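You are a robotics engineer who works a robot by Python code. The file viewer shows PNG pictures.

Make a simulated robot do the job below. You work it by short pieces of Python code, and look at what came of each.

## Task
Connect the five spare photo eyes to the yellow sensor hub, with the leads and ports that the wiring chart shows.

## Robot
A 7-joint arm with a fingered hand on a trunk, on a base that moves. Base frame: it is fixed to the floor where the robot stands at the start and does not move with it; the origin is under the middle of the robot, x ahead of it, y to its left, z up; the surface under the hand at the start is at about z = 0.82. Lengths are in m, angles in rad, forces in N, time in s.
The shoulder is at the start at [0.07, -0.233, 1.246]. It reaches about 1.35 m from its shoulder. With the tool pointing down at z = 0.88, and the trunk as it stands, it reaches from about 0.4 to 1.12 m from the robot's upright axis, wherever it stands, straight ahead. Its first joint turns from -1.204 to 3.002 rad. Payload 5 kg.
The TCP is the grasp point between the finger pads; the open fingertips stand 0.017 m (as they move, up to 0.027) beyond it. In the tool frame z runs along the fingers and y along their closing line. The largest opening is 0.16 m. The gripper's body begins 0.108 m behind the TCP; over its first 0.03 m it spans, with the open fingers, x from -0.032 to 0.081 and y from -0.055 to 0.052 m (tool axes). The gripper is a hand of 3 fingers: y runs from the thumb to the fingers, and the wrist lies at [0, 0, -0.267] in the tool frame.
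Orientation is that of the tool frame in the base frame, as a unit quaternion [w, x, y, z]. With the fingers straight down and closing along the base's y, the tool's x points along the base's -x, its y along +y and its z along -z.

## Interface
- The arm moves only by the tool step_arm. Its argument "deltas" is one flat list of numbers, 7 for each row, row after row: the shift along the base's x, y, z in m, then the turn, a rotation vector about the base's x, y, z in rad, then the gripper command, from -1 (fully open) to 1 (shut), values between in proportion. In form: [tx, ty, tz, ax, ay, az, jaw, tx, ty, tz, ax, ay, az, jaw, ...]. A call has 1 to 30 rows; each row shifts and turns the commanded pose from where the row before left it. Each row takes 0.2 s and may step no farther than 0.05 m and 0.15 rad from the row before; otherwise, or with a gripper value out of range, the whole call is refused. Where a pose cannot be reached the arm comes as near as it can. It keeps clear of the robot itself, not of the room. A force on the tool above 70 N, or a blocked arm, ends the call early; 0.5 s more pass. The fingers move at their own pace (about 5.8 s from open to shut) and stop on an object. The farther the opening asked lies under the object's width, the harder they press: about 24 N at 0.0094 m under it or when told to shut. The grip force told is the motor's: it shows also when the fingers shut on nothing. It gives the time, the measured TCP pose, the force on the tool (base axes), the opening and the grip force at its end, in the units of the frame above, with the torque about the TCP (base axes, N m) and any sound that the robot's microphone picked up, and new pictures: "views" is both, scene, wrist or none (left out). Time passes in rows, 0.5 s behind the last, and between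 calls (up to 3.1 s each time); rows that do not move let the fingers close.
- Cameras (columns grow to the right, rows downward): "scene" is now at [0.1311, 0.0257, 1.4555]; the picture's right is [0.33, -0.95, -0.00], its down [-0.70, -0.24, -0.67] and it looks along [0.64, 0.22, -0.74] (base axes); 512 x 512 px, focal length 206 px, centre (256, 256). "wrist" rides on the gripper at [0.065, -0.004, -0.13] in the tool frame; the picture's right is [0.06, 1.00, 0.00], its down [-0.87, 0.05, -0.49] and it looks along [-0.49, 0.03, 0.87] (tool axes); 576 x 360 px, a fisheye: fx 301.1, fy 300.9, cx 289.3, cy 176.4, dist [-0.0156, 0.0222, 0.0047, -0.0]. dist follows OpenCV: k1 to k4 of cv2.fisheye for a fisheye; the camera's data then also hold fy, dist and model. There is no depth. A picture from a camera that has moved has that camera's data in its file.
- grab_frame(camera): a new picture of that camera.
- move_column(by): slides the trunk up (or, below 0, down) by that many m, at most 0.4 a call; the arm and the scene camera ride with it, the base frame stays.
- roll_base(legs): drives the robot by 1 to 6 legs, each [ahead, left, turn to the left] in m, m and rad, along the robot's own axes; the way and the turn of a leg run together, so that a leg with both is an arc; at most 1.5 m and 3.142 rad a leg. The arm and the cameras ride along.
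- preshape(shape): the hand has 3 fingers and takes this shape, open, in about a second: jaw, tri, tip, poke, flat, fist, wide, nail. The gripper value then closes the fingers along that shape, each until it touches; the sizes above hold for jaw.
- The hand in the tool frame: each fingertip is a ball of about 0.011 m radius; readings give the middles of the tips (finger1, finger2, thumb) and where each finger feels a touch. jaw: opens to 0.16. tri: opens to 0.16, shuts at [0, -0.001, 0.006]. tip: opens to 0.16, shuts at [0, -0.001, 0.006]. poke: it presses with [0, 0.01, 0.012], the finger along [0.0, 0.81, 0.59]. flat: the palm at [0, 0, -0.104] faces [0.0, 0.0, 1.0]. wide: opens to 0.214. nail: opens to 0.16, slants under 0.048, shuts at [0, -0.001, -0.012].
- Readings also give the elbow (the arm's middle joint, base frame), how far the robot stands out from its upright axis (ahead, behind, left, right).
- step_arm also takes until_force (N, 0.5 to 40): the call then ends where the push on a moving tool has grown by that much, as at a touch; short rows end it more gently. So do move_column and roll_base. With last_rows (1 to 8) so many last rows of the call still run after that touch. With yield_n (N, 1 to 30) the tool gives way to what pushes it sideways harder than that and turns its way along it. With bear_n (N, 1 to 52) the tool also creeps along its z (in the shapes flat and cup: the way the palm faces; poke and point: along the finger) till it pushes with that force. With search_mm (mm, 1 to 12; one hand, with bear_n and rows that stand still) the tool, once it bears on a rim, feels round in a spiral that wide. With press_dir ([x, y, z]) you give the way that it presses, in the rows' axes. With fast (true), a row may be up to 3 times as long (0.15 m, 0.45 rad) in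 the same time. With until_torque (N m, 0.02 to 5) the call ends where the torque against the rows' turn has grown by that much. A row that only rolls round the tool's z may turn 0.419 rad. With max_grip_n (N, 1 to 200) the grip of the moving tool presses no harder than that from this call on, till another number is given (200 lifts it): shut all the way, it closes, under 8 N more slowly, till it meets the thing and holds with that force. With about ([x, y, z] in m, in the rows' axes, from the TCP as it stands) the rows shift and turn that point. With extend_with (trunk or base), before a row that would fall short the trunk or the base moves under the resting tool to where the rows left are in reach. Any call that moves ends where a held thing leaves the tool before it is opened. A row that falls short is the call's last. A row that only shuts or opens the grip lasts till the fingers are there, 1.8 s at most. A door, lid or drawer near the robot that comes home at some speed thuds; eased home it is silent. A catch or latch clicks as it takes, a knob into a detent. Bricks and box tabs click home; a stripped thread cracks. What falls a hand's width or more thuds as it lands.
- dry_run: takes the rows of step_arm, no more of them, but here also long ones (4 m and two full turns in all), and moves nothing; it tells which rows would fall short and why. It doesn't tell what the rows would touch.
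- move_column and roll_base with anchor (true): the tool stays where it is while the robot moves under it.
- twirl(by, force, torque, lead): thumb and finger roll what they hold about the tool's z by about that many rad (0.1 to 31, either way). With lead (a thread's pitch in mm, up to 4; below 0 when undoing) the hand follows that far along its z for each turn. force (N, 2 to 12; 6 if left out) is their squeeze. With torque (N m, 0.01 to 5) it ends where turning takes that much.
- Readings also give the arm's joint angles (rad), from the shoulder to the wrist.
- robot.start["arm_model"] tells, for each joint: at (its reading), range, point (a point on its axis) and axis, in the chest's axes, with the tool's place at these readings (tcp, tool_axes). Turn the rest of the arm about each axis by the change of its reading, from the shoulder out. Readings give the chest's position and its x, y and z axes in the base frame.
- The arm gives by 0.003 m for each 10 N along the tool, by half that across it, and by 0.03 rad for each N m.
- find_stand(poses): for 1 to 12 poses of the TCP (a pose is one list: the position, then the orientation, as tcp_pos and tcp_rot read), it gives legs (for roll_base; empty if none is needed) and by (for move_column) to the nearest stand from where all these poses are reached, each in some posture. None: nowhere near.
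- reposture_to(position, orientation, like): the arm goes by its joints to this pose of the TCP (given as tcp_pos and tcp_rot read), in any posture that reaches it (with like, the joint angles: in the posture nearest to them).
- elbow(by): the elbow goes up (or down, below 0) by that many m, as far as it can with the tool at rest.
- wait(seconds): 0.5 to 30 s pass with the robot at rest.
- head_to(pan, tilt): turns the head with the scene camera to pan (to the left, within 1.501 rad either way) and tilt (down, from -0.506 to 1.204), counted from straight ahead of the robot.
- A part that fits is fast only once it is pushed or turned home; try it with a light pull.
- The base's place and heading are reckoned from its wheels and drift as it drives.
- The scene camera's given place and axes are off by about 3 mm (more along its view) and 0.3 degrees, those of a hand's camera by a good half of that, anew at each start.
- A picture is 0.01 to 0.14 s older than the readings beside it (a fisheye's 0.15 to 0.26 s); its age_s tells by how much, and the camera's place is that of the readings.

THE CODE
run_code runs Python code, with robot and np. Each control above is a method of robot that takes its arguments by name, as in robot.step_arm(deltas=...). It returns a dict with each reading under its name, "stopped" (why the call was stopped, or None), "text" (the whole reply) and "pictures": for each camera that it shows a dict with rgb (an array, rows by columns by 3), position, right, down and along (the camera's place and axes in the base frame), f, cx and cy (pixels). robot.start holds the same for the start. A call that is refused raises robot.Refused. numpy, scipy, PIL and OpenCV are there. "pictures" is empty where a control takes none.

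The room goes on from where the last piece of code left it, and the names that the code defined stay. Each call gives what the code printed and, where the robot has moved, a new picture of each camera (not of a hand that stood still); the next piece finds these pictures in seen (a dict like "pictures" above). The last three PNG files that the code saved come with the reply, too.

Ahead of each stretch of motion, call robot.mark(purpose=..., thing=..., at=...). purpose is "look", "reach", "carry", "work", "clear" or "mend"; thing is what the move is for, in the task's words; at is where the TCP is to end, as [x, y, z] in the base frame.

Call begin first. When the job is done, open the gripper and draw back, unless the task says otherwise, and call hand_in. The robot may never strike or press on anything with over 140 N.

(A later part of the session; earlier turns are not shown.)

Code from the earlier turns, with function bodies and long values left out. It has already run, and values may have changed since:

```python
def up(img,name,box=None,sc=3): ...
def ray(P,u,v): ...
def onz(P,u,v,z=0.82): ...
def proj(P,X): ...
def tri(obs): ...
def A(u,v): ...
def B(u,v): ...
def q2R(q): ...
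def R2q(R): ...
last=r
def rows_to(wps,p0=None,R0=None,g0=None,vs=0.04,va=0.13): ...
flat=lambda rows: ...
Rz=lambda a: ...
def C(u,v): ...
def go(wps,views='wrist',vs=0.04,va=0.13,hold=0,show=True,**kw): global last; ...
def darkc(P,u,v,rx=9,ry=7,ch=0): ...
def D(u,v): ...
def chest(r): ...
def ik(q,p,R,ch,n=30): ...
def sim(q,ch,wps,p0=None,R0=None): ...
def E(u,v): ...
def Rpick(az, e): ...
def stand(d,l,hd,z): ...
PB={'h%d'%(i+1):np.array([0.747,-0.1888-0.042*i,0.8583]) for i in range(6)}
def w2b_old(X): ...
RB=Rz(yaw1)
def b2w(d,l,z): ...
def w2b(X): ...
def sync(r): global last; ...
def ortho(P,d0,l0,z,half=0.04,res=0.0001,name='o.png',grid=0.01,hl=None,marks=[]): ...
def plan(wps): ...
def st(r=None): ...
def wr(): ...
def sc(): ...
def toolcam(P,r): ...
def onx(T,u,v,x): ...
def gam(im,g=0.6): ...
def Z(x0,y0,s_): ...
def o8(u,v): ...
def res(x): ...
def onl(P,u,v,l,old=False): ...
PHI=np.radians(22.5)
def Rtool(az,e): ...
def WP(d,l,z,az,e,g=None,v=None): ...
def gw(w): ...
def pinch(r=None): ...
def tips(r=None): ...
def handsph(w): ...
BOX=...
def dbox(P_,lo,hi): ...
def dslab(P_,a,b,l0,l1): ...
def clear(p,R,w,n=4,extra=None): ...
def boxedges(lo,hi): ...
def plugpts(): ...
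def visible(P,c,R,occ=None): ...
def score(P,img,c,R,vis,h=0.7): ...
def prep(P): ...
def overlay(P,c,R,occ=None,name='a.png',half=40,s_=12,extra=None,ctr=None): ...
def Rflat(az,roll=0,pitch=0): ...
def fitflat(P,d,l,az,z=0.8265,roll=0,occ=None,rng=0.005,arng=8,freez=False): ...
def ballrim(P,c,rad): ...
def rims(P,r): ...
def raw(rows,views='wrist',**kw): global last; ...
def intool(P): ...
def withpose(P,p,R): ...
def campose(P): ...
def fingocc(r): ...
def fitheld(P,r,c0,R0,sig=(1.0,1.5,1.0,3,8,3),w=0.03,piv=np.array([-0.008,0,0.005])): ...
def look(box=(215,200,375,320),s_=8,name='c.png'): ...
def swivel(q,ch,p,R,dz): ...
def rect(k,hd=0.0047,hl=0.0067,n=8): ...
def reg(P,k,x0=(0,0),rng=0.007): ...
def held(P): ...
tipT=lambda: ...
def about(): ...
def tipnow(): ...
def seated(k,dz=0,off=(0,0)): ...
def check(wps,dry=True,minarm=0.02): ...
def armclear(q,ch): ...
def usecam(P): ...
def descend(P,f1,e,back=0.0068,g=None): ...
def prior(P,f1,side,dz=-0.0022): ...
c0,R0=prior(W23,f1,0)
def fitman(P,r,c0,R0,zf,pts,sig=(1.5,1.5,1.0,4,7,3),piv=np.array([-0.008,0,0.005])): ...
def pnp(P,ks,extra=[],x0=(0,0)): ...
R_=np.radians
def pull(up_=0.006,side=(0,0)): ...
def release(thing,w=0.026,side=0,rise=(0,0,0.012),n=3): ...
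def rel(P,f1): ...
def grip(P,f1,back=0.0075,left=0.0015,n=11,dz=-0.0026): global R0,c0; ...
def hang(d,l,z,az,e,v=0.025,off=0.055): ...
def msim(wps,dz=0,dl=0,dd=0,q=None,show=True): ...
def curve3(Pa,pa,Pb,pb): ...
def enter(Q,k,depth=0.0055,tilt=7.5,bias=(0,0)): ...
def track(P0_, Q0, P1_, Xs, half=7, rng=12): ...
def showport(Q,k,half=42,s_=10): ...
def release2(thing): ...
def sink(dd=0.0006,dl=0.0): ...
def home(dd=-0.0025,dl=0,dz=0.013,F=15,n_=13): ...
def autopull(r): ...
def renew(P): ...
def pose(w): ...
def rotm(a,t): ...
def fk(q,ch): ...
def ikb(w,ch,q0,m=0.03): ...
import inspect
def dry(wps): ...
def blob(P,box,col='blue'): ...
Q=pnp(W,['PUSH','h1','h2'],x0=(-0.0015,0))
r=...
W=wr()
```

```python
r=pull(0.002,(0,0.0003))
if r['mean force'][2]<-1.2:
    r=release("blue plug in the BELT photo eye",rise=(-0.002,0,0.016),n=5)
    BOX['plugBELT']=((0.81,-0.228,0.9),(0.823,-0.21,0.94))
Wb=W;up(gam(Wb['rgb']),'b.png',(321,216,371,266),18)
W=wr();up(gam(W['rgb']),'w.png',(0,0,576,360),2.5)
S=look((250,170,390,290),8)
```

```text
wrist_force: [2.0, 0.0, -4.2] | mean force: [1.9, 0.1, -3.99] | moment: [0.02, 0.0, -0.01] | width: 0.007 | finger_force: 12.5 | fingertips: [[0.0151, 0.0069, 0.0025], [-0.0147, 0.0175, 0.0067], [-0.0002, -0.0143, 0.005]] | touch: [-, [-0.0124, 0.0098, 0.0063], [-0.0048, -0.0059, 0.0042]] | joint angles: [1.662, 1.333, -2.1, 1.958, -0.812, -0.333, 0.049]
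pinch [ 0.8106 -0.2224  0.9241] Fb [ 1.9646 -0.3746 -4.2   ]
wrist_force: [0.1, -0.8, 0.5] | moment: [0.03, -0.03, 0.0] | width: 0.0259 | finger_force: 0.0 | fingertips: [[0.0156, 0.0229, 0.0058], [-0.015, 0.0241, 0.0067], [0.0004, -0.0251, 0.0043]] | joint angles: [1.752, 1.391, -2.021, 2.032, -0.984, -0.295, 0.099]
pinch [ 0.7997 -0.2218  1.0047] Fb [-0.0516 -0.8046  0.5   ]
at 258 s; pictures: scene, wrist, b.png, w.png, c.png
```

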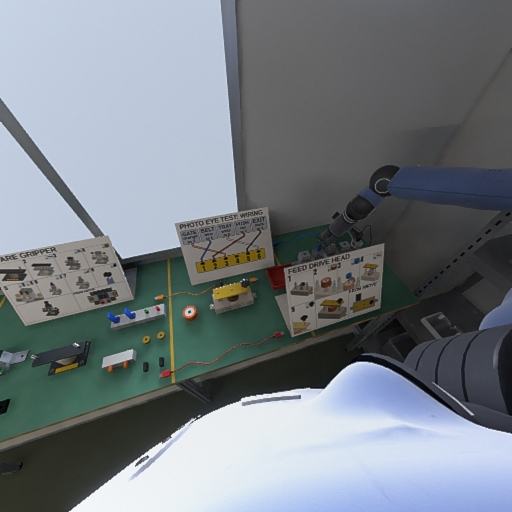

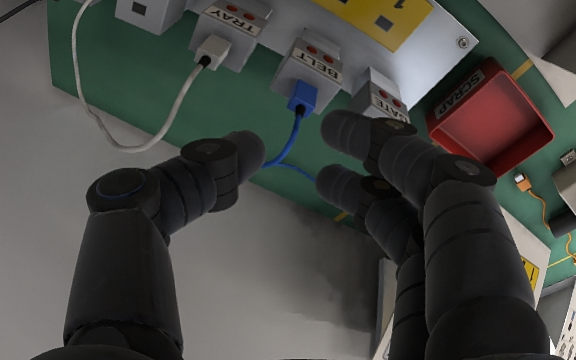

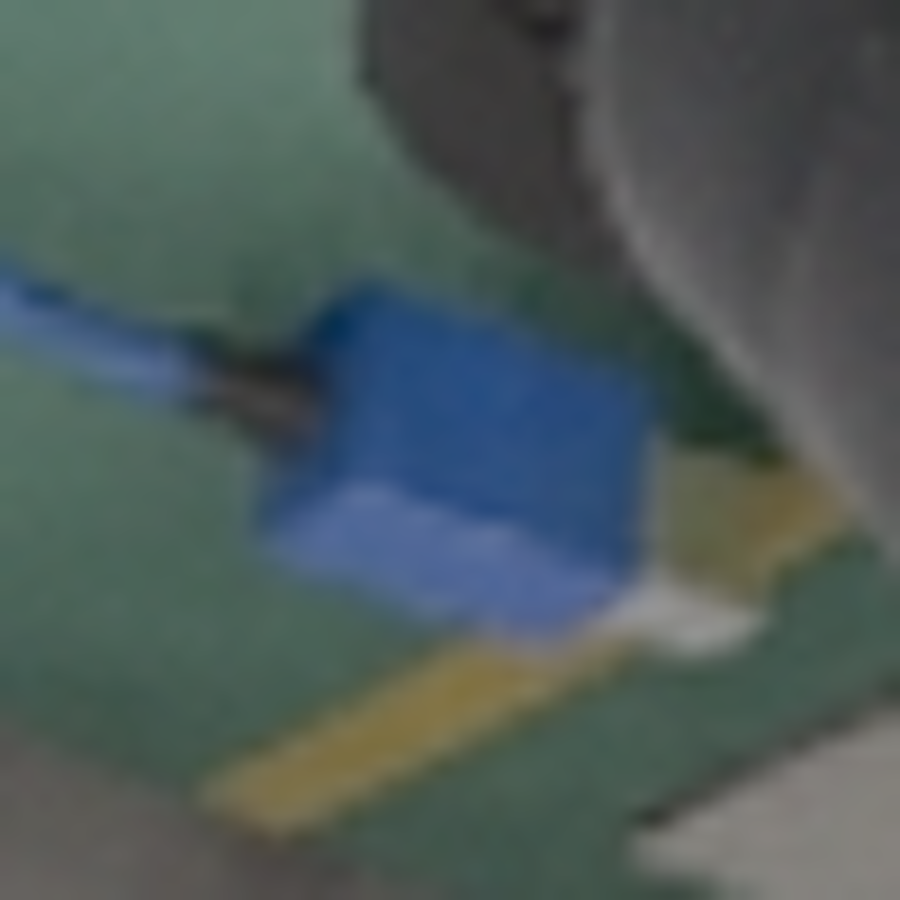

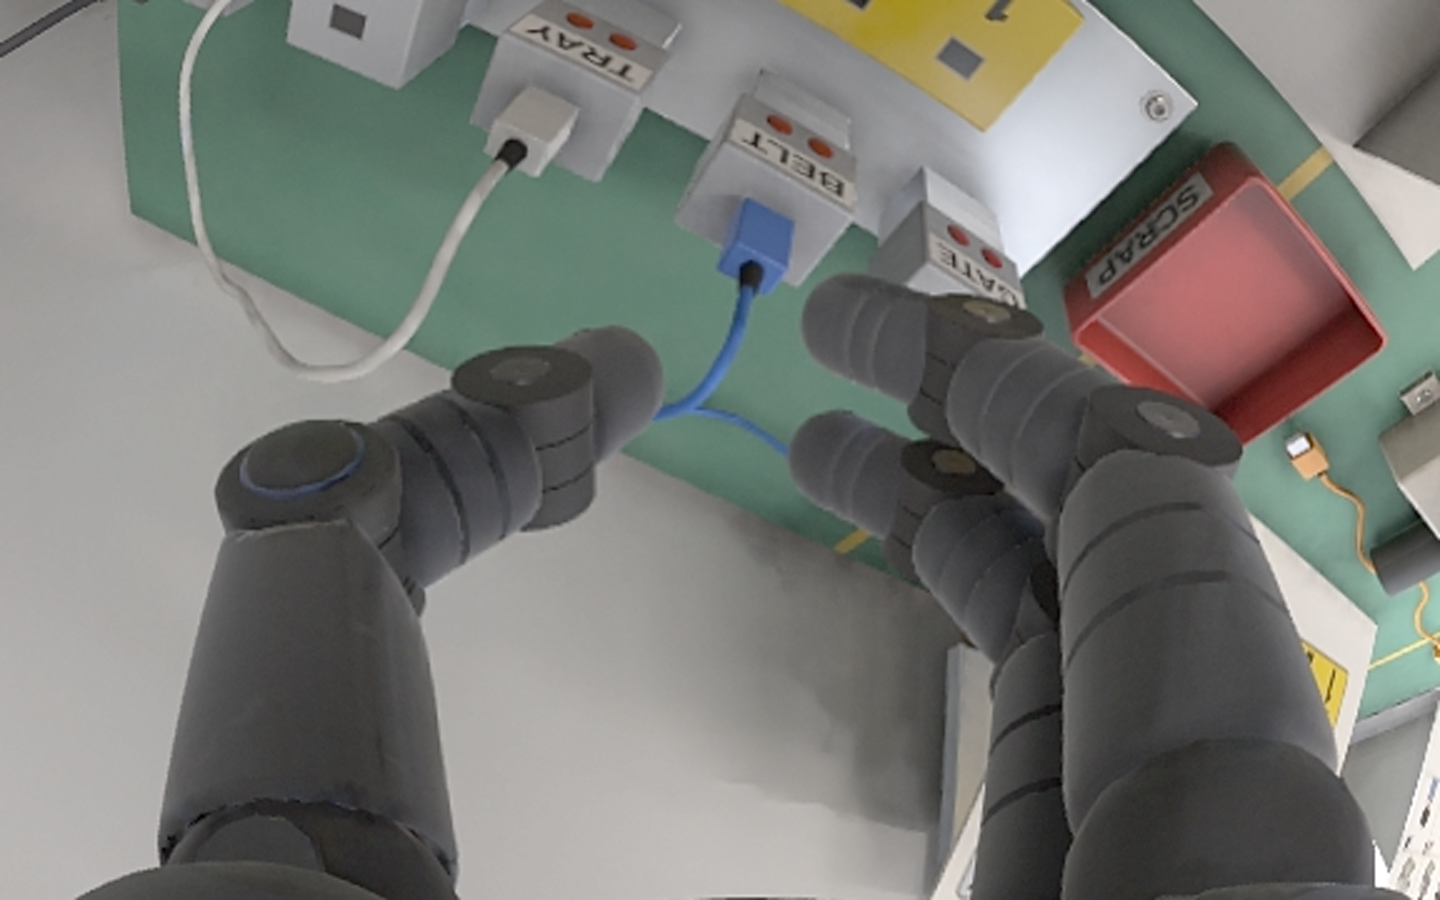

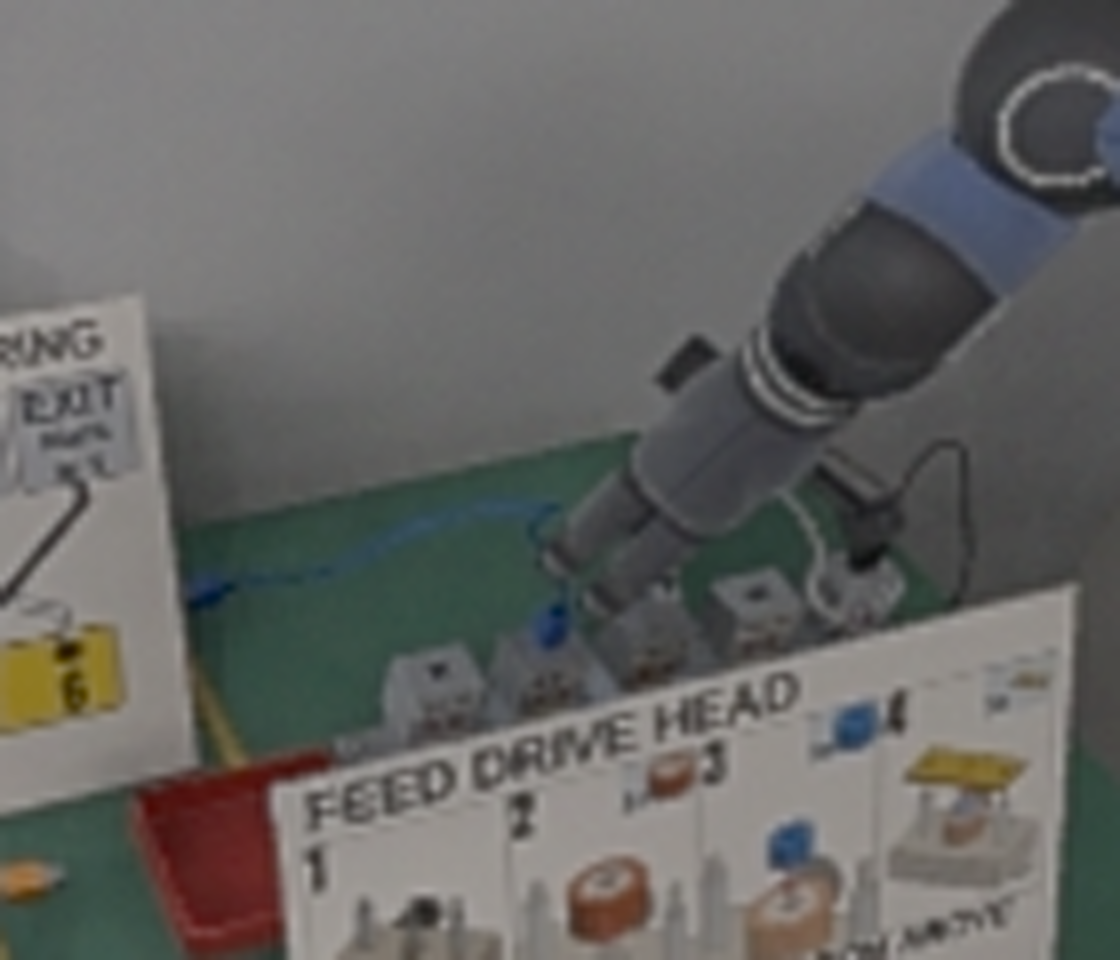

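```python
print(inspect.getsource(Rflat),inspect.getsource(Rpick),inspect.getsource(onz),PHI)
Qb=pnp(Wb,['PUSH','h1','h2'],x0=(-0.0015,0))
X=w2b(onz(Qb,321+460/18-0.5,216+460/18-0.5,0.829));print(X)
res_=[]
for roll in (0,45,70,90,110,135):
    z=0.8195+0.006*abs(np.cos(R_(roll)))+0.009*abs(np.sin(R_(roll)))
    X=w2b(onz(Qb,321+460/18-0.5,216+460/18-0.5,z))
    f=fitflat(Qb,X[0],X[1],88,z=z,roll=roll,rng=0.003,arng=16);print(roll,f);res_.append((f[4],roll,f))
_,roll,fb=max(res_,key=lambda x:x[0]);overlay(Qb,b2w(*fb[:3]),Rflat(fb[3],roll),half=25,s_=18)
pa=[((250+u/8)*2.5,(170+v/8)*2.5) for u,v in [(205,595),(290,577),(350,560),(420,520),(480,505),(555,510),(535,540),(570,580)]]
pb=[(865,603),(800,580),(740,540),(660,522),(570,535),(480,530),(440,540),(480,580),(560,630),(630,638),(685,580),(710,500)]
curve3(S,pa,Qb,pb)
```

```text
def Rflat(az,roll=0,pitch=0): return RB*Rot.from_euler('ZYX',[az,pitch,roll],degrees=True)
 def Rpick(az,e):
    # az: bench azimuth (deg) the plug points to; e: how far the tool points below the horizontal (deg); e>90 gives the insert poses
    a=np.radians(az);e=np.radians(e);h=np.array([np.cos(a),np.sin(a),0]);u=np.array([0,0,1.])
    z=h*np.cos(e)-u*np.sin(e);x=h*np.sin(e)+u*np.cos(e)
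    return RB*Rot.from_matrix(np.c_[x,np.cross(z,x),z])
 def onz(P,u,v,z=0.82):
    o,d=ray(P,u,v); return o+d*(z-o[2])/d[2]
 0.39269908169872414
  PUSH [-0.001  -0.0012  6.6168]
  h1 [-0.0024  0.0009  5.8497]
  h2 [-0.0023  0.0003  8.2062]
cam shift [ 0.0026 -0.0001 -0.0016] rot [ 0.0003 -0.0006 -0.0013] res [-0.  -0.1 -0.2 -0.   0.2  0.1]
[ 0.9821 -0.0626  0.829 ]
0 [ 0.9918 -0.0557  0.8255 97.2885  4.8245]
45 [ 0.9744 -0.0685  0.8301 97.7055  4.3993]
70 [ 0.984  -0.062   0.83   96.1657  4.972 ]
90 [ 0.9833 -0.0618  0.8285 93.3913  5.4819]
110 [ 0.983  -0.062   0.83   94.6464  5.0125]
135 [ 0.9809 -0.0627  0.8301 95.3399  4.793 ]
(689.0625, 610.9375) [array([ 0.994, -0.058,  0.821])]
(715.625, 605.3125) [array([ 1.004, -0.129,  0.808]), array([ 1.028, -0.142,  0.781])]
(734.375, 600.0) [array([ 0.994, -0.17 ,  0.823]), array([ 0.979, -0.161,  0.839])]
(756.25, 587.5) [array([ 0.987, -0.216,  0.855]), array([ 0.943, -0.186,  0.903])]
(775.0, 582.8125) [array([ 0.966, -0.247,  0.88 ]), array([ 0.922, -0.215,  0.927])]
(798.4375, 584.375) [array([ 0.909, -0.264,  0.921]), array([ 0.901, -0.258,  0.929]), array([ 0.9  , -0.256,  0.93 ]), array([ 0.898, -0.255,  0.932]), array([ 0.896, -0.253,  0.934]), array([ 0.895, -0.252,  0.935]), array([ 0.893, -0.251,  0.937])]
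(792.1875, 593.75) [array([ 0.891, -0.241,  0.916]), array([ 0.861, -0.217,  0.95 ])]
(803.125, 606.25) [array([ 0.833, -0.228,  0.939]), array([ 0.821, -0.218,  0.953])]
at 258 s; pictures: a.png
```

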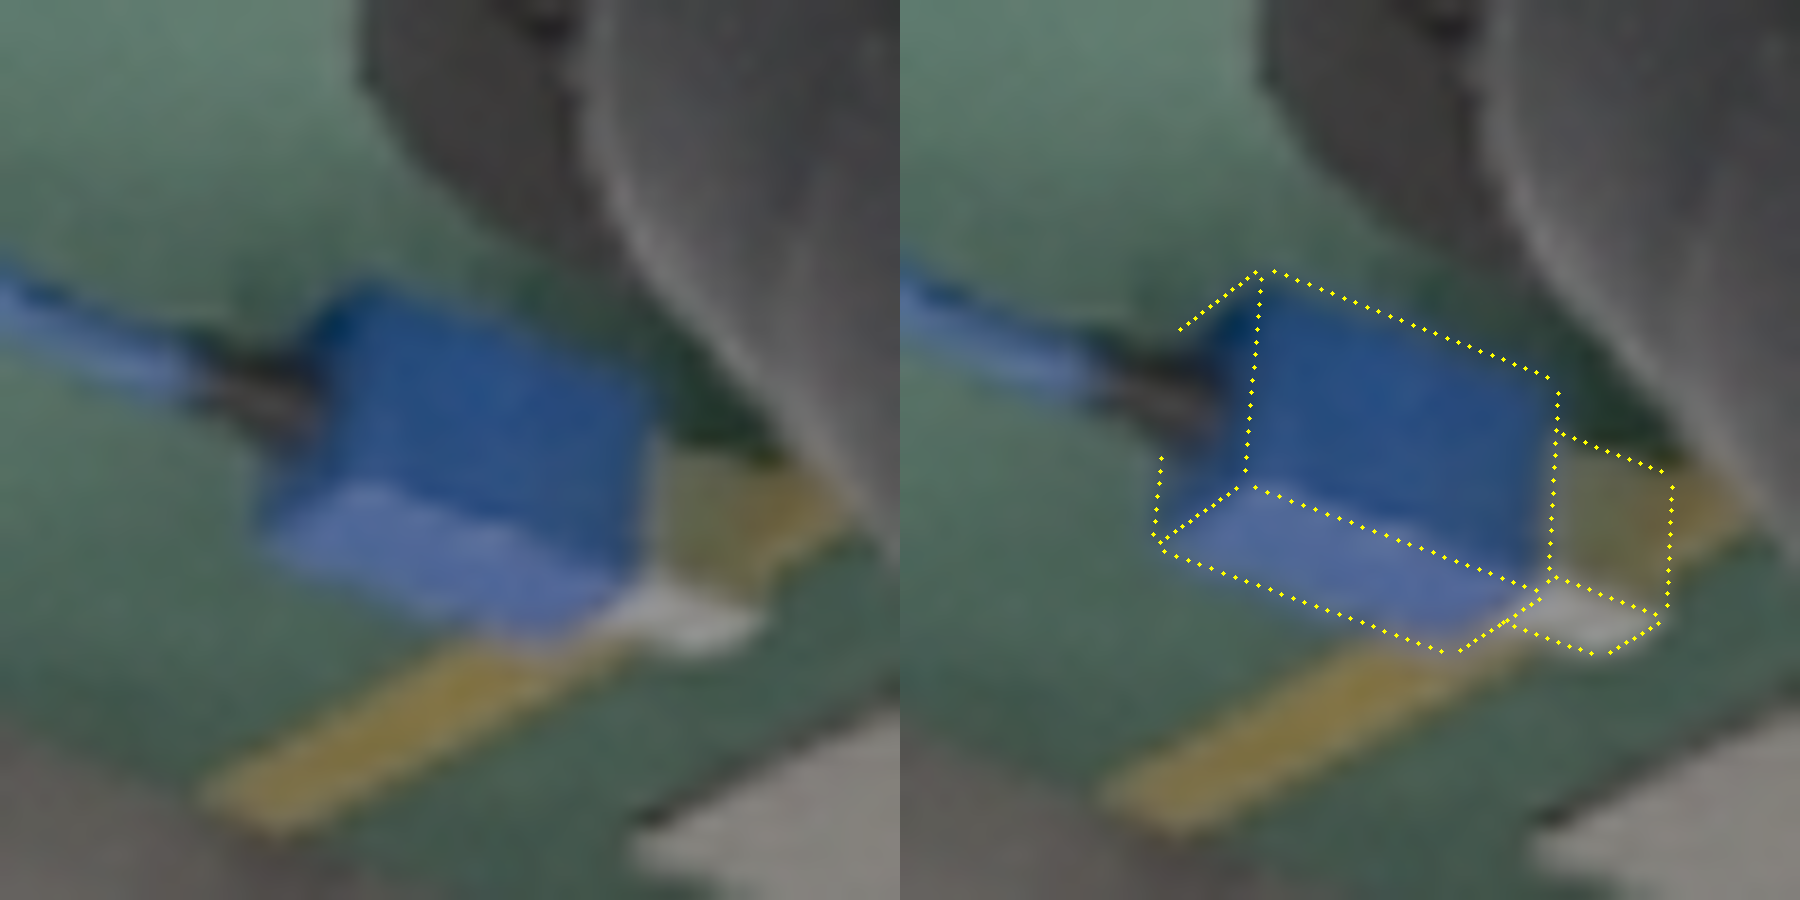

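```python
PHI=R_(27)
ch=chest(last);q0=np.array(last['joint angles'])
for az in (90,270):
  for e in (100,104,108):
    s_=1 if az==90 else -1
    w=WP(0.747,-0.1888+0.002*s_,0.876,az,e);q,er=ikb(w,ch,q0)
    print(az,e,clear(w[0],w[1],0.007,4),clear(w[0],w[1],0.014,3),round(er,3),np.round(q,2),armclear(q,ch))
for e in (21,24):
    w=WP(0.983,-0.069,0.8335,92,e);q,er=ikb(w,ch,q0);print(e,clear(w[0],w[1],0.02,5),round(er,3),np.round(q,2),armclear(q,ch))
app=[WP(0.83,-0.20,1.04,172,100,gw(0.021)),WP(0.90,-0.13,1.02,135,72),WP(0.965,-0.085,0.95,100,36),WP(0.983,-0.07,0.885,92,22)]
msim(app+[WP(0.983,-0.069,0.836,92,22)]);print(check(app+[WP(0.983,-0.069,0.836,92,22)]))
```

```text
90 100 [(-0.0037, 'GATE', 21), (0.0021, 'hub', 10), (0.012, 'BELT', 21), (0.0331, 'plugBELT', 21)] [(-0.0058, 'GATE', 21), (0.0024, 'hub', 10), (0.0118, 'BELT', 21)] 0.0 [ 1.47  1.08 -1.92  1.87 -1.3  -0.3   1.9 ] [0.076 0.263 0.153]
90 104 [(-0.0046, 'GATE', 21), (0.0002, 'hub', 10), (0.013, 'BELT', 21), (0.0343, 'plugBELT', 21)] [(-0.0064, 'GATE', 21), (0.0004, 'hub', 10), (0.0128, 'BELT', 21)] 0.0 [ 1.52  1.03 -2.    1.88 -1.32 -0.33  1.97] [0.074 0.26  0.168]
90 108 [(-0.0054, 'GATE', 21), (-0.0017, 'hub', 10), (0.0139, 'BELT', 21), (0.0353, 'plugBELT', 21)] [(-0.0074, 'GATE', 21), (-0.0016, 'hub', 10), (0.0137, 'BELT', 21)] 0.0 [ 1.53  0.98 -2.03  1.88 -1.36 -0.37  2.03] [0.072 0.256 0.182]
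270 100 [(0.0015, 'hub', 10), (0.0032, 'BELT', 1), (0.011, 'GATE', 1), (0.0138, 'plugBELT', 2)] [(0.0012, 'hub', 10), (0.0021, 'BELT', 1), (0.0092, 'GATE', 1)] 0.0 [ 1.69  1.19 -2.22  1.79 -0.95  0.08 -1.47] [0.08  0.283 0.122]
270 104 [(-0.0003, 'hub', 10), (0.0024, 'BELT', 1), (0.0097, 'plugBELT', 2), (0.0132, 'GATE', 1)] [(-0.0007, 'hub', 10), (0.0011, 'BELT', 1), (0.0096, 'plugBELT', 2)] 0.0 [ 1.69  1.2  -2.22  1.76 -0.91  0.15 -1.51] [0.079 0.286 0.117]
270 108 [(-0.0022, 'hub', 10), (0.0019, 'BELT', 1), (0.0059, 'plugBELT', 2), (0.0152, 'GATE', 1)] [(-0.0026, 'hub', 10), (0.0003, 'BELT', 1), (0.0057, 'plugBELT', 2)] 0.0 [ 1.68  1.22 -2.22  1.73 -0.88  0.22 -1.54] [0.076 0.289 0.114]
21 [(-0.0009, 'table', 0), (0.0277, 'wall', 21), (0.081, 'GATE', 1), (0.092, 'winframe', 11), (0.0932, 'BELT', 30)] 0.0 [ 1.16  0.64 -1.87  0.58 -0.78  1.44  1.31] [0.068 0.048 0.331]
24 [(-0.0009, 'table', 0), (0.0278, 'wall', 21), (0.081, 'GATE', 1), (0.0901, 'winframe', 11), (0.0931, 'BELT', 30)] 0.0 [ 1.17  0.65 -1.85  0.61 -0.86  1.36  1.26] [0.078 0.049 0.325]
    [ 0.82 -0.2   1.04] 0.0 [ 1.81  1.19 -1.99  1.9  -1.24 -0.11  0.35] [0.214 0.262 0.121]
    [ 0.89 -0.13  1.03] 0.0 [ 1.68  0.87 -1.93  1.38 -1.41  0.42  0.8 ] [0.304 0.073 0.227]
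    [ 0.96 -0.09  0.96] 0.0 [ 1.36  0.76 -1.75  0.84 -1.32  1.03  0.98] [0.181 0.019 0.278]
    [ 0.98 -0.07  0.89] 0.0 [ 1.21  0.64 -1.81  0.56 -1.19  1.39  0.98] [0.106 0.029 0.336]
    [ 0.98 -0.07  0.85] 0.0 [ 1.17  0.57 -1.91  0.44 -1.03  1.5   1.06] [0.076 0.036 0.371]
clear [(0.0014, 'table', 0), (0.0192, 'wall', 41), (0.0529, 'board', 33), (0.0547, 'chart', 10), (0.0596, 'plugBELT', 10), (0.0752, 'plugTRAY', 0)] ik 0.0 [ 1.17  0.57 -1.91  0.45 -1.03  1.5   1.07]
every row is in reach
False
at 258 s; pictures: scene, wrist
```

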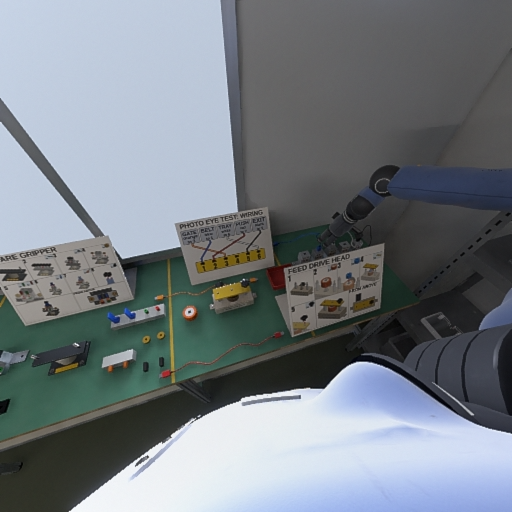

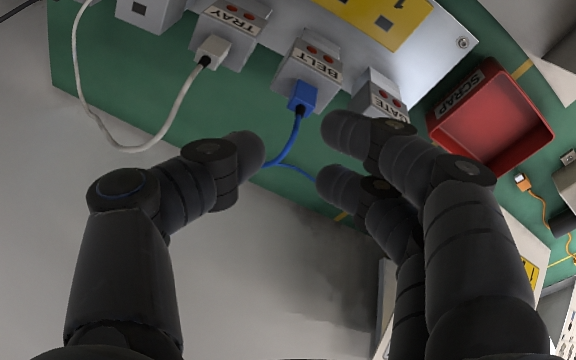

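```python
Q=pnp(W,['PUSH','h1'],x0=(-0.0015,0))
for uv in [(677,218),(800,287),(856,215),(725,140),(925,258),(470,122),(600,182),(643,92),(508,35)]:print(uv,w2b(onz(Q,*B(*uv),0.9013)))
app=[WP(0.825,-0.20,1.04,172,100,gw(0.021)),WP(0.885,-0.135,1.02,135,72),WP(0.94,-0.09,0.955,100,37),WP(0.978,-0.071,0.89,91,22)]
msim(app+[WP(0.983,-0.069,0.836,92,22)]);ok=check(app+[WP(0.983,-0.069,0.836,92,22)]);print(ok)
```

```text
PUSH [-0.0006 -0.0002  7.2955]
  h1 [-0.0011  0.0006  6.8891]
cam shift [ 0.0012 -0.0003 -0.0009] rot [ 0.0001 -0.0004 -0.0004] res [ 0.  -0.  -0.1  0. ]
(677, 218) [ 0.8305 -0.2418  0.9013]
(800, 287) [ 0.8313 -0.1949  0.9013]
(856, 215) [ 0.797  -0.1957  0.9013]
(725, 140) [ 0.7972 -0.2419  0.9013]
(925, 258) [ 0.797  -0.1689  0.9013]
(470, 122) [ 0.8326 -0.3168  0.9013]
(600, 182) [ 0.8317 -0.2693  0.9013]
(643, 92) [ 0.7957 -0.2701  0.9013]
(508, 35) [ 0.7981 -0.3145  0.9013]
    [ 0.82 -0.2   1.04] 0.0 [ 1.81  1.2  -1.99  1.91 -1.25 -0.11  0.35] [0.211 0.267 0.119]
    [ 0.88 -0.13  1.03] 0.0 [ 1.69  0.9  -1.93  1.42 -1.4   0.41  0.82] [0.301 0.088 0.214]
    [ 0.94 -0.09  0.96] 0.0 [ 1.35  0.85 -1.71  1.   -1.25  0.96  1.08] [0.178 0.053 0.236]
    [ 0.98 -0.07  0.9 ] 0.0 [ 1.19  0.71 -1.7   0.68 -1.13  1.28  1.08] [0.099 0.046 0.299]
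    [ 0.98 -0.07  0.85] 0.0 [ 1.17  0.59 -1.88  0.49 -0.98  1.46  1.12] [0.076 0.042 0.356]
clear [(0.0014, 'table', 0), (0.0275, 'wall', 21), (0.0519, 'board', 33), (0.0528, 'chart', 10), (0.0602, 'plugBELT', 10), (0.0668, 'GATE', 1)] ik 0.0 [ 1.17  0.6  -1.88  0.5  -0.97  1.46  1.13]
every row is in reach
True
at 258 s; pictures: scene, wrist
```

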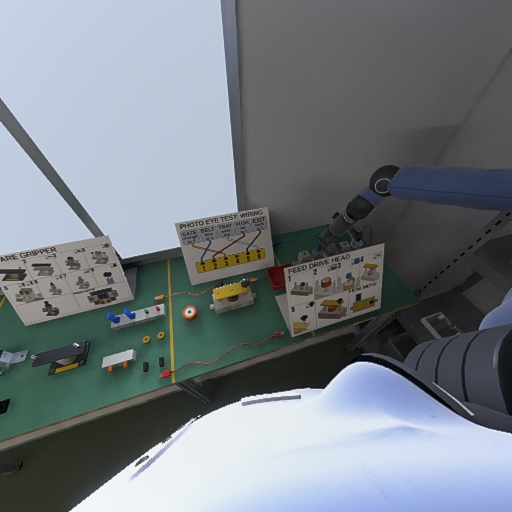

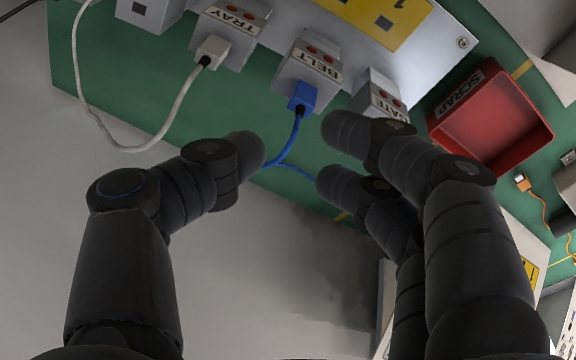

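```python
if ok:
    robot.mark(purpose="reach",thing="blue lead's free plug",at=list(WP(0.983,-0.069,0.833,92,22)[0]))
    r=go(app,va=0.12,vs=0.03,hold=1);st()
W=wr();f1=fitflat(W,0.983,-0.062,92,z=0.8285,roll=90,rng=0.006,arng=10);print(f1)
overlay(W,b2w(*f1[:3]),Rflat(f1[3],90))
S=look((250,170,430,290),7)
```

```text
stop: None | tcp [0.9794 0.1164 0.8953] err [ 0.0004 -0.001  -0.0038] rerr [ 0.0005 -0.0019 -0.0005] F [0.8, -0.3, -0.8] M [0.0, -0.01, -0.03] w 0.0212 ff 0.1 q [1.19, 0.764, -1.688, 0.775, -1.009, 1.251, 1.199]
    ['fingertips: [[0.015, 0.0208, 0.0078], [-0.0155, 0.0213, 0.0074], [0.0, -0.0236, 0.0036]]', 'elbow: [0.6344, -0.1555, 1.2846]', "joints allow a turn about the tool's z of: [2.269, -6.283]"]
bench tcp [ 0.9761 -0.0743  0.8953] elbow [ 0.5862 -0.2768  1.2846] chest z 1.4474
[ 0.986  -0.059   0.8285 93.6381  6.5236]
at 263 s; pictures: scene, wrist, a.png, c.png
```

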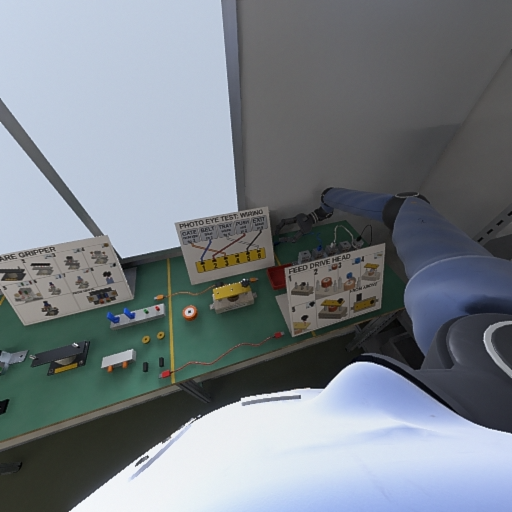

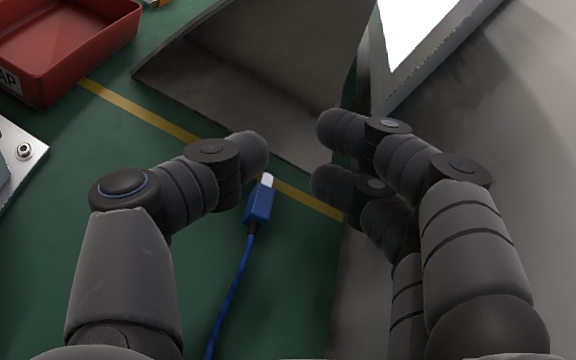

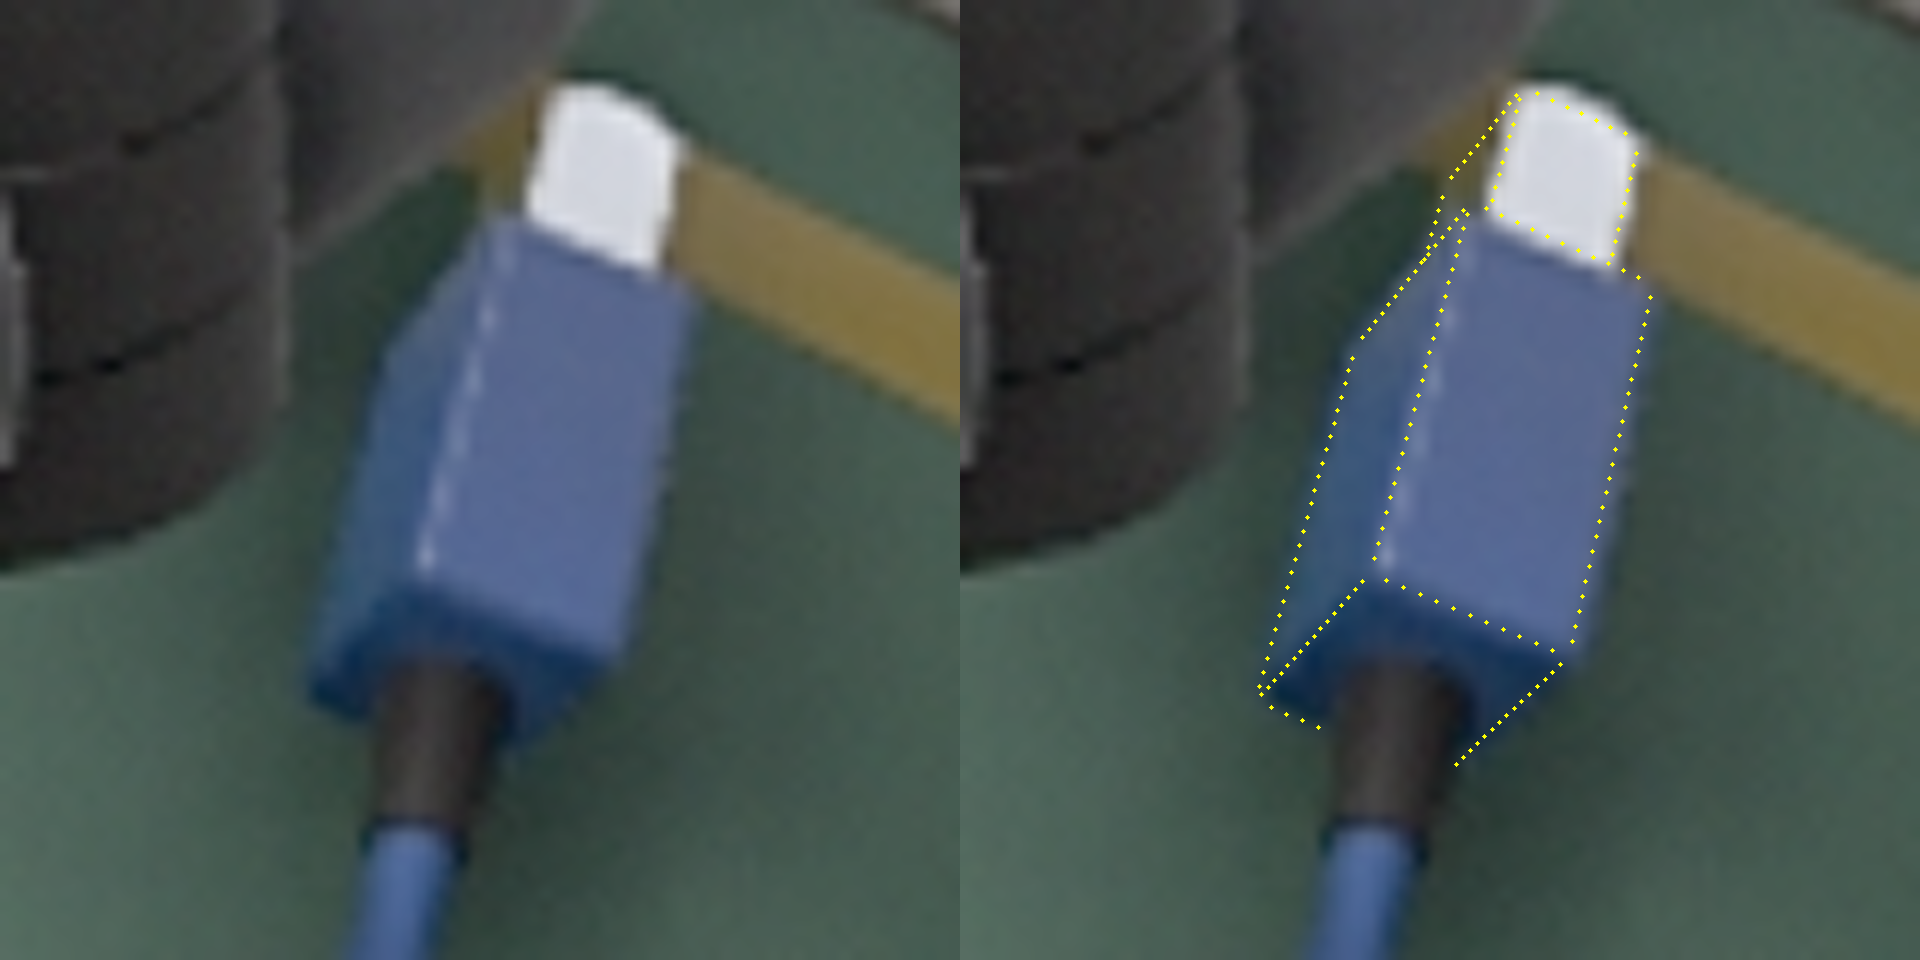

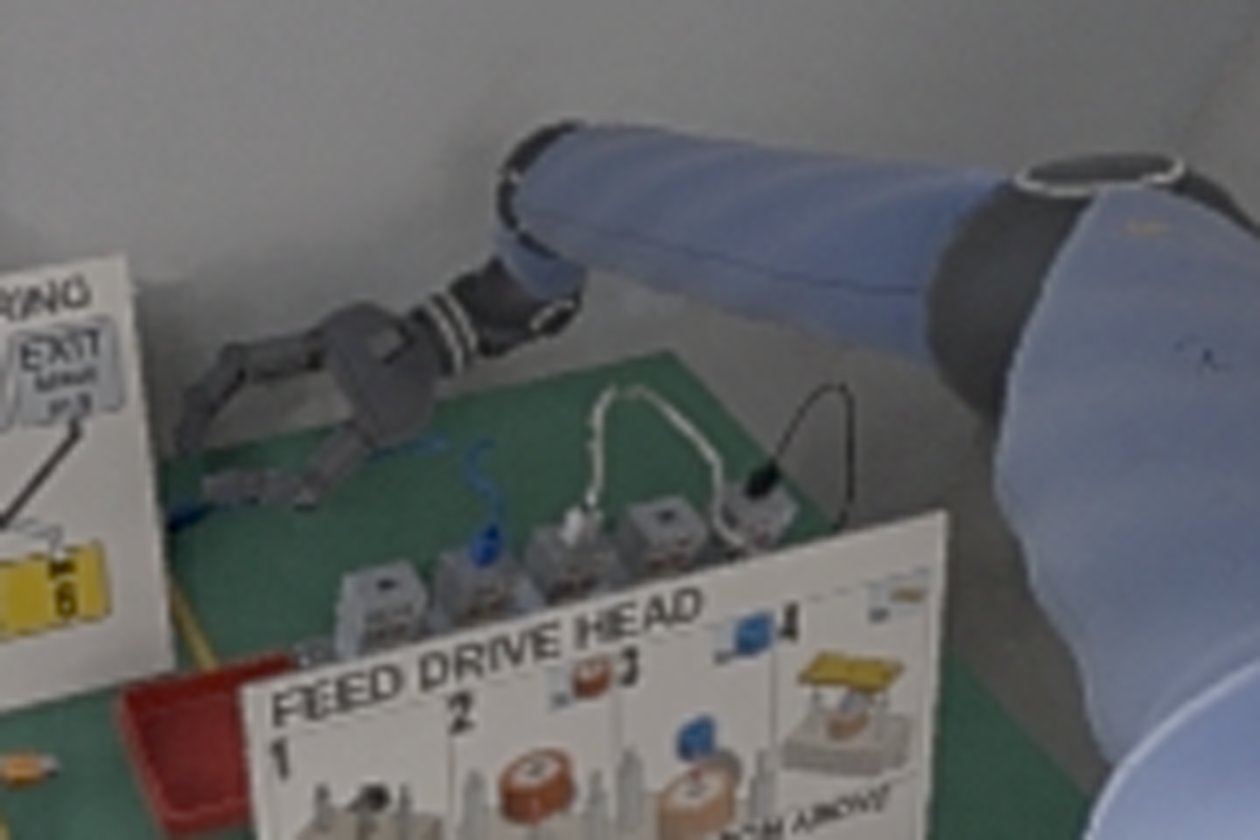

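```python
r=descend(W,f1,21.5,back=0.0072)
W=wr();f1=fitflat(W,f1[0],f1[1],f1[3],z=0.8285,roll=90,rng=0.004,arng=6);rel(W,f1)
overlay(W,b2w(*f1[:3]),Rflat(f1[3],90),half=45,s_=10)
S=look((250,170,430,290),7)
```

```text
clear [(0.0024, 'table', 0), (0.0228, 'wall', 21), (0.078, 'GATE', 1), (0.0787, 'board', 41), (0.0828, 'chart', 0), (0.0863, 'winframe', 20)] ik 0.0 [ 1.18  0.6  -1.92  0.53 -0.86  1.49  1.23]
every row is in reach
stop: stopped in row 13: the force on the tool changed by as much as was asked; the commanded pose now lies on the row's line, as far along as the tool got | tcp [0.9866 0.1238 0.8435] err [0.0001 0.0003 0.0064] rerr [0.0008 0.0019 0.0005] F [0.3, -0.3, 0.2] M [0.0, -0.02, -0.02] w 0.0193 ff 0.0 q [1.182, 0.618, -1.909, 0.555, -0.862, 1.47, 1.223]
    ['fingertips: [[0.015, 0.0208, 0.0078], [-0.0155, 0.0213, 0.0074], [-0.0002, -0.0215, 0.0049]]', 'elbow: [0.657, -0.0851, 1.2592]', "joints allow a turn about the tool's z of: [1.92, -5.934]", "stopped in row 13: the force on the tool changed by as much as was asked; the commanded pose now lies on the row's line, as far along as the tool got"]
[ 0.9866 -0.0659  0.8344] [[ 0.9953 -0.0521  0.8619]
 [ 1.0101 -0.0614  0.8369]
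 [ 0.9654 -0.0687  0.8325]]
[ 0.9843 -0.06    0.8285 93.4884  6.1089] pinch along/left/up [-0.0059 -0.0012  0.0062]
at 266 s; pictures: scene, wrist, a.png, c.png
```

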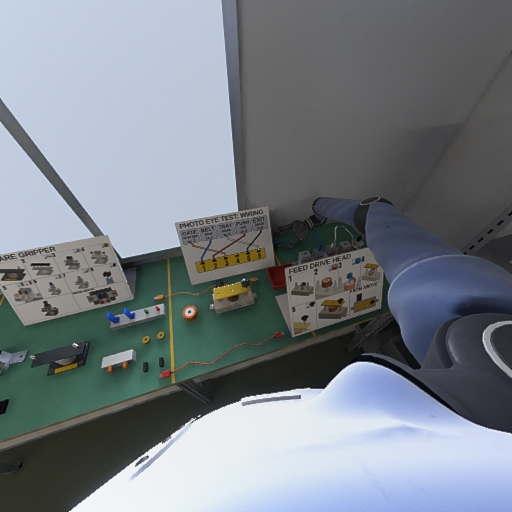

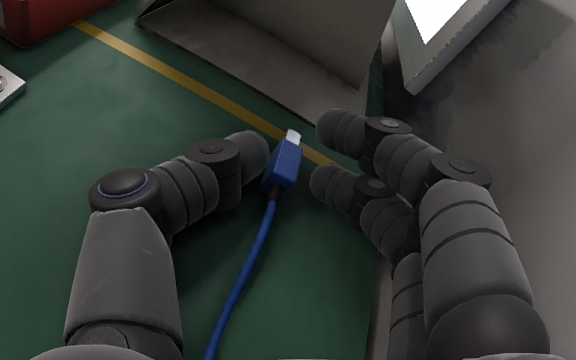

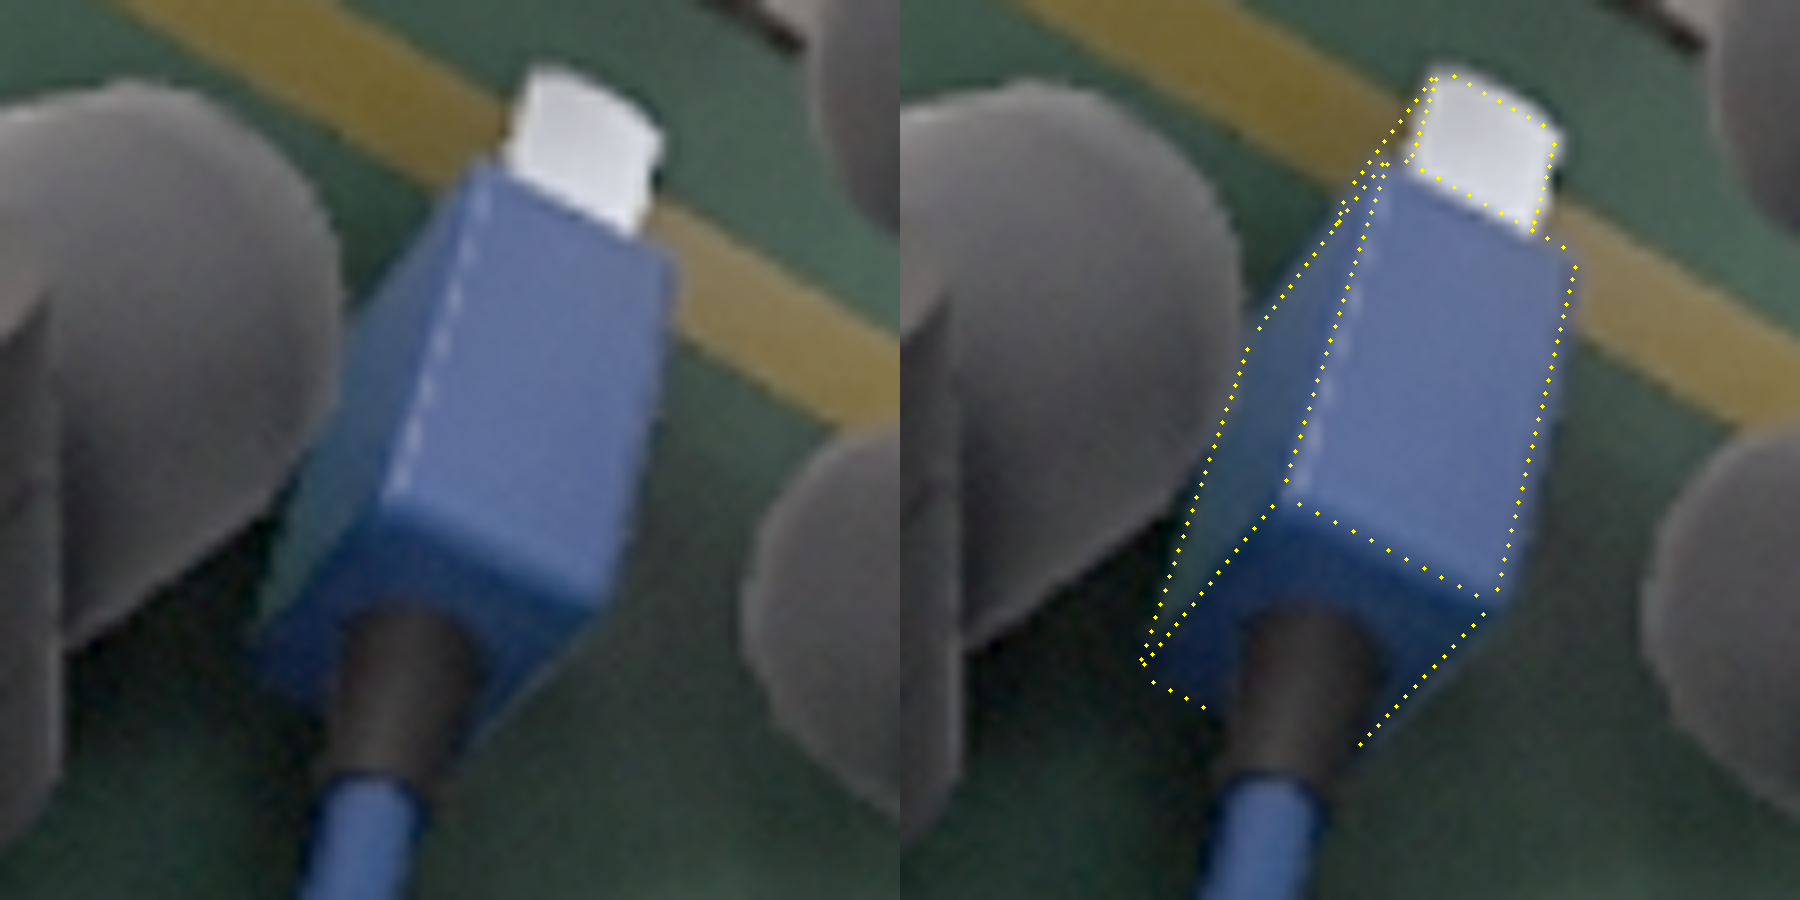

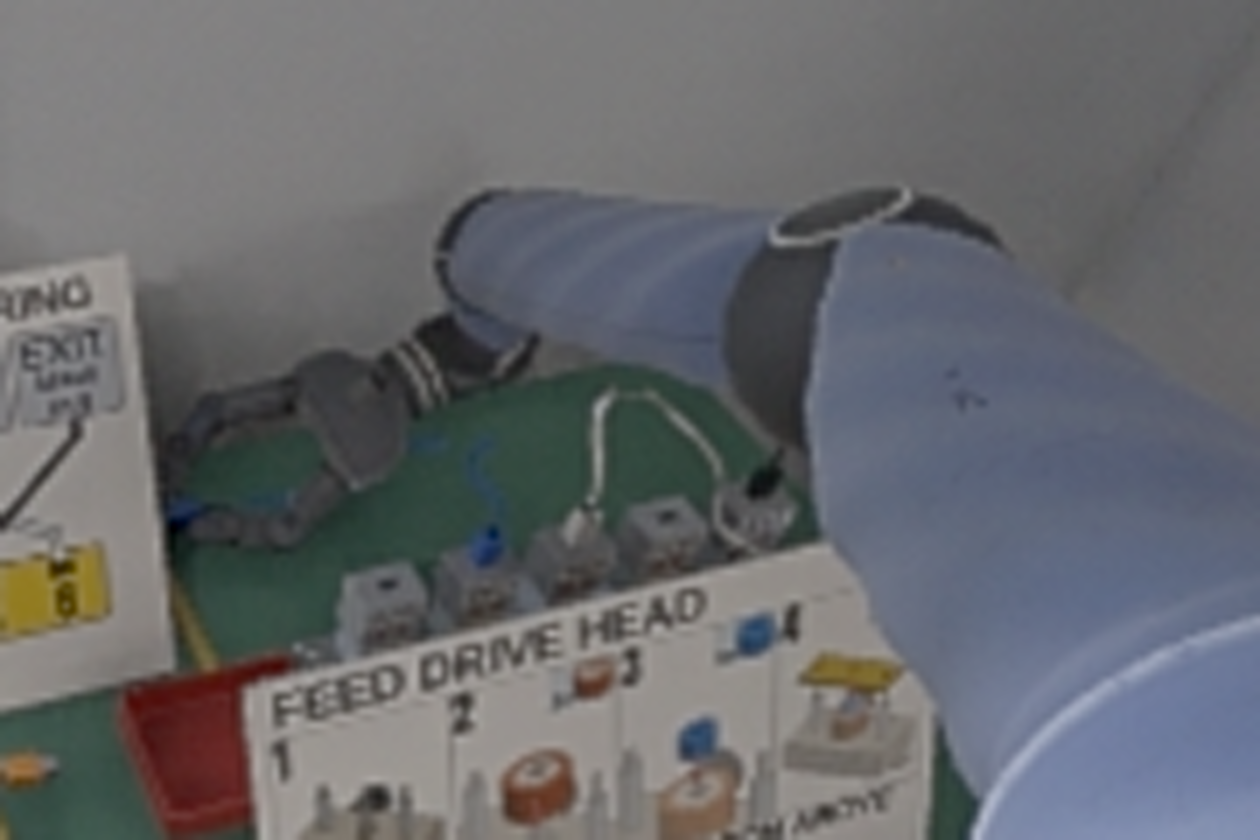

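```python
def gripside(P,f1,back=0.0076,left=0.002,n=11,dz=-0.0028):
    global c0,R0
    o=rel(P,f1);a=np.radians(f1[3]);al=float(np.clip(-back-o[0],-0.004,0.004));sd=float(np.clip(left-o[1],-0.004,0.004))
    sx,sy=al*np.cos(a)-sd*np.sin(a),al*np.sin(a)+sd*np.cos(a)
    p_,Rt=campose(P);c0=Rt.inv().apply(b2w(*f1[:3])-p_-RB.apply([sx,sy,dz]));R0=Rt.inv()*Rflat(f1[3],90)
    r=raw([[sx,sy,dz*0.3,0,0,0,gw(0.017)],[0,0,dz*0.7,0,0,0,gw(0.013)],[0,0,0,0,0,0,gw(0.013)],[0,0,0,0,0,0,1],[0,0,0,0,0,0,1]],max_grip_n=n);print(tips());return r
r=gripside(W,f1)
if r['touch'][1] is not None and r['touch'][2] is not None:
    robot.mark(purpose="carry",thing="blue lead's free plug to hub port 1",at=list(WP(0.747,-0.191,0.92,270,103)[0]))
    r=raw([[-0.001,0,0.007,0,0,0,1]]*5)
    W=wr();hc,hR=fitheld(W,last,c0,R0,sig=(1.0,1.0,1.5,4,3,8),piv=np.array([-0.008,0.003,0]));zf=overlay(intool(W),hc,hR,None,half=45,s_=10)
```

```text
[ 0.9843 -0.06    0.8285 93.4884  6.1089] pinch along/left/up [-0.0059 -0.0012  0.0062]
wrist_force: [-0.1, 0.8, 0.0] | mean force: [0.19, -0.06, 0.39] | moment: [0.0, 0.01, -0.01] | width: 0.0044 | finger_force: 11.0 | fingertips: [[0.015, 0.0044, 0.0044], [-0.015, 0.0154, 0.0061], [-0.0002, -0.0113, 0.0024]] | touch: [-, [-0.0111, 0.0086, 0.0047], [-0.0051, -0.0026, 0.004]] | joint angles: [1.178, 0.623, -1.906, 0.56, -0.862, 1.466, 1.218]
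pinch [ 0.9833 -0.0661  0.8314] Fb [0.0516 0.8046 0.    ]
[[ 0.9777 -0.0591  0.8532]
 [ 1.0015 -0.0639  0.8323]
 [ 0.9712 -0.069   0.8347]]
wrist_force: [-0.2, -0.2, 0.3] | moment: [0.0, 0.03, 0.03] | width: 0.0044 | finger_force: 11.3 | fingertips: [[0.015, 0.0044, 0.0044], [-0.015, 0.0154, 0.0061], [-0.0002, -0.0113, 0.0024]] | touch: [-, [-0.0115, 0.0074, 0.0047], [-0.003, -0.0028, 0.0046]] | joint angles: [1.213, 0.696, -1.838, 0.686, -0.946, 1.379, 1.192]
pinch [ 0.978  -0.0667  0.8673] Fb [-0.2339 -0.159   0.3   ]
-5.28 [ 0.4  0.   2.8  2.  -2.3  2.6] tip [-0.0015  0.0088  0.0369]
-5.268 [ 0.   1.3  2.3  3.1 -1.5 -1.3] tip [-0.002   0.0074  0.0368]
-5.253 [0.  0.7 2.6 2.9 1.4 3.7] tip [0.0006 0.0072 0.0361]
at 270 s; pictures: scene, wrist, a.png
```

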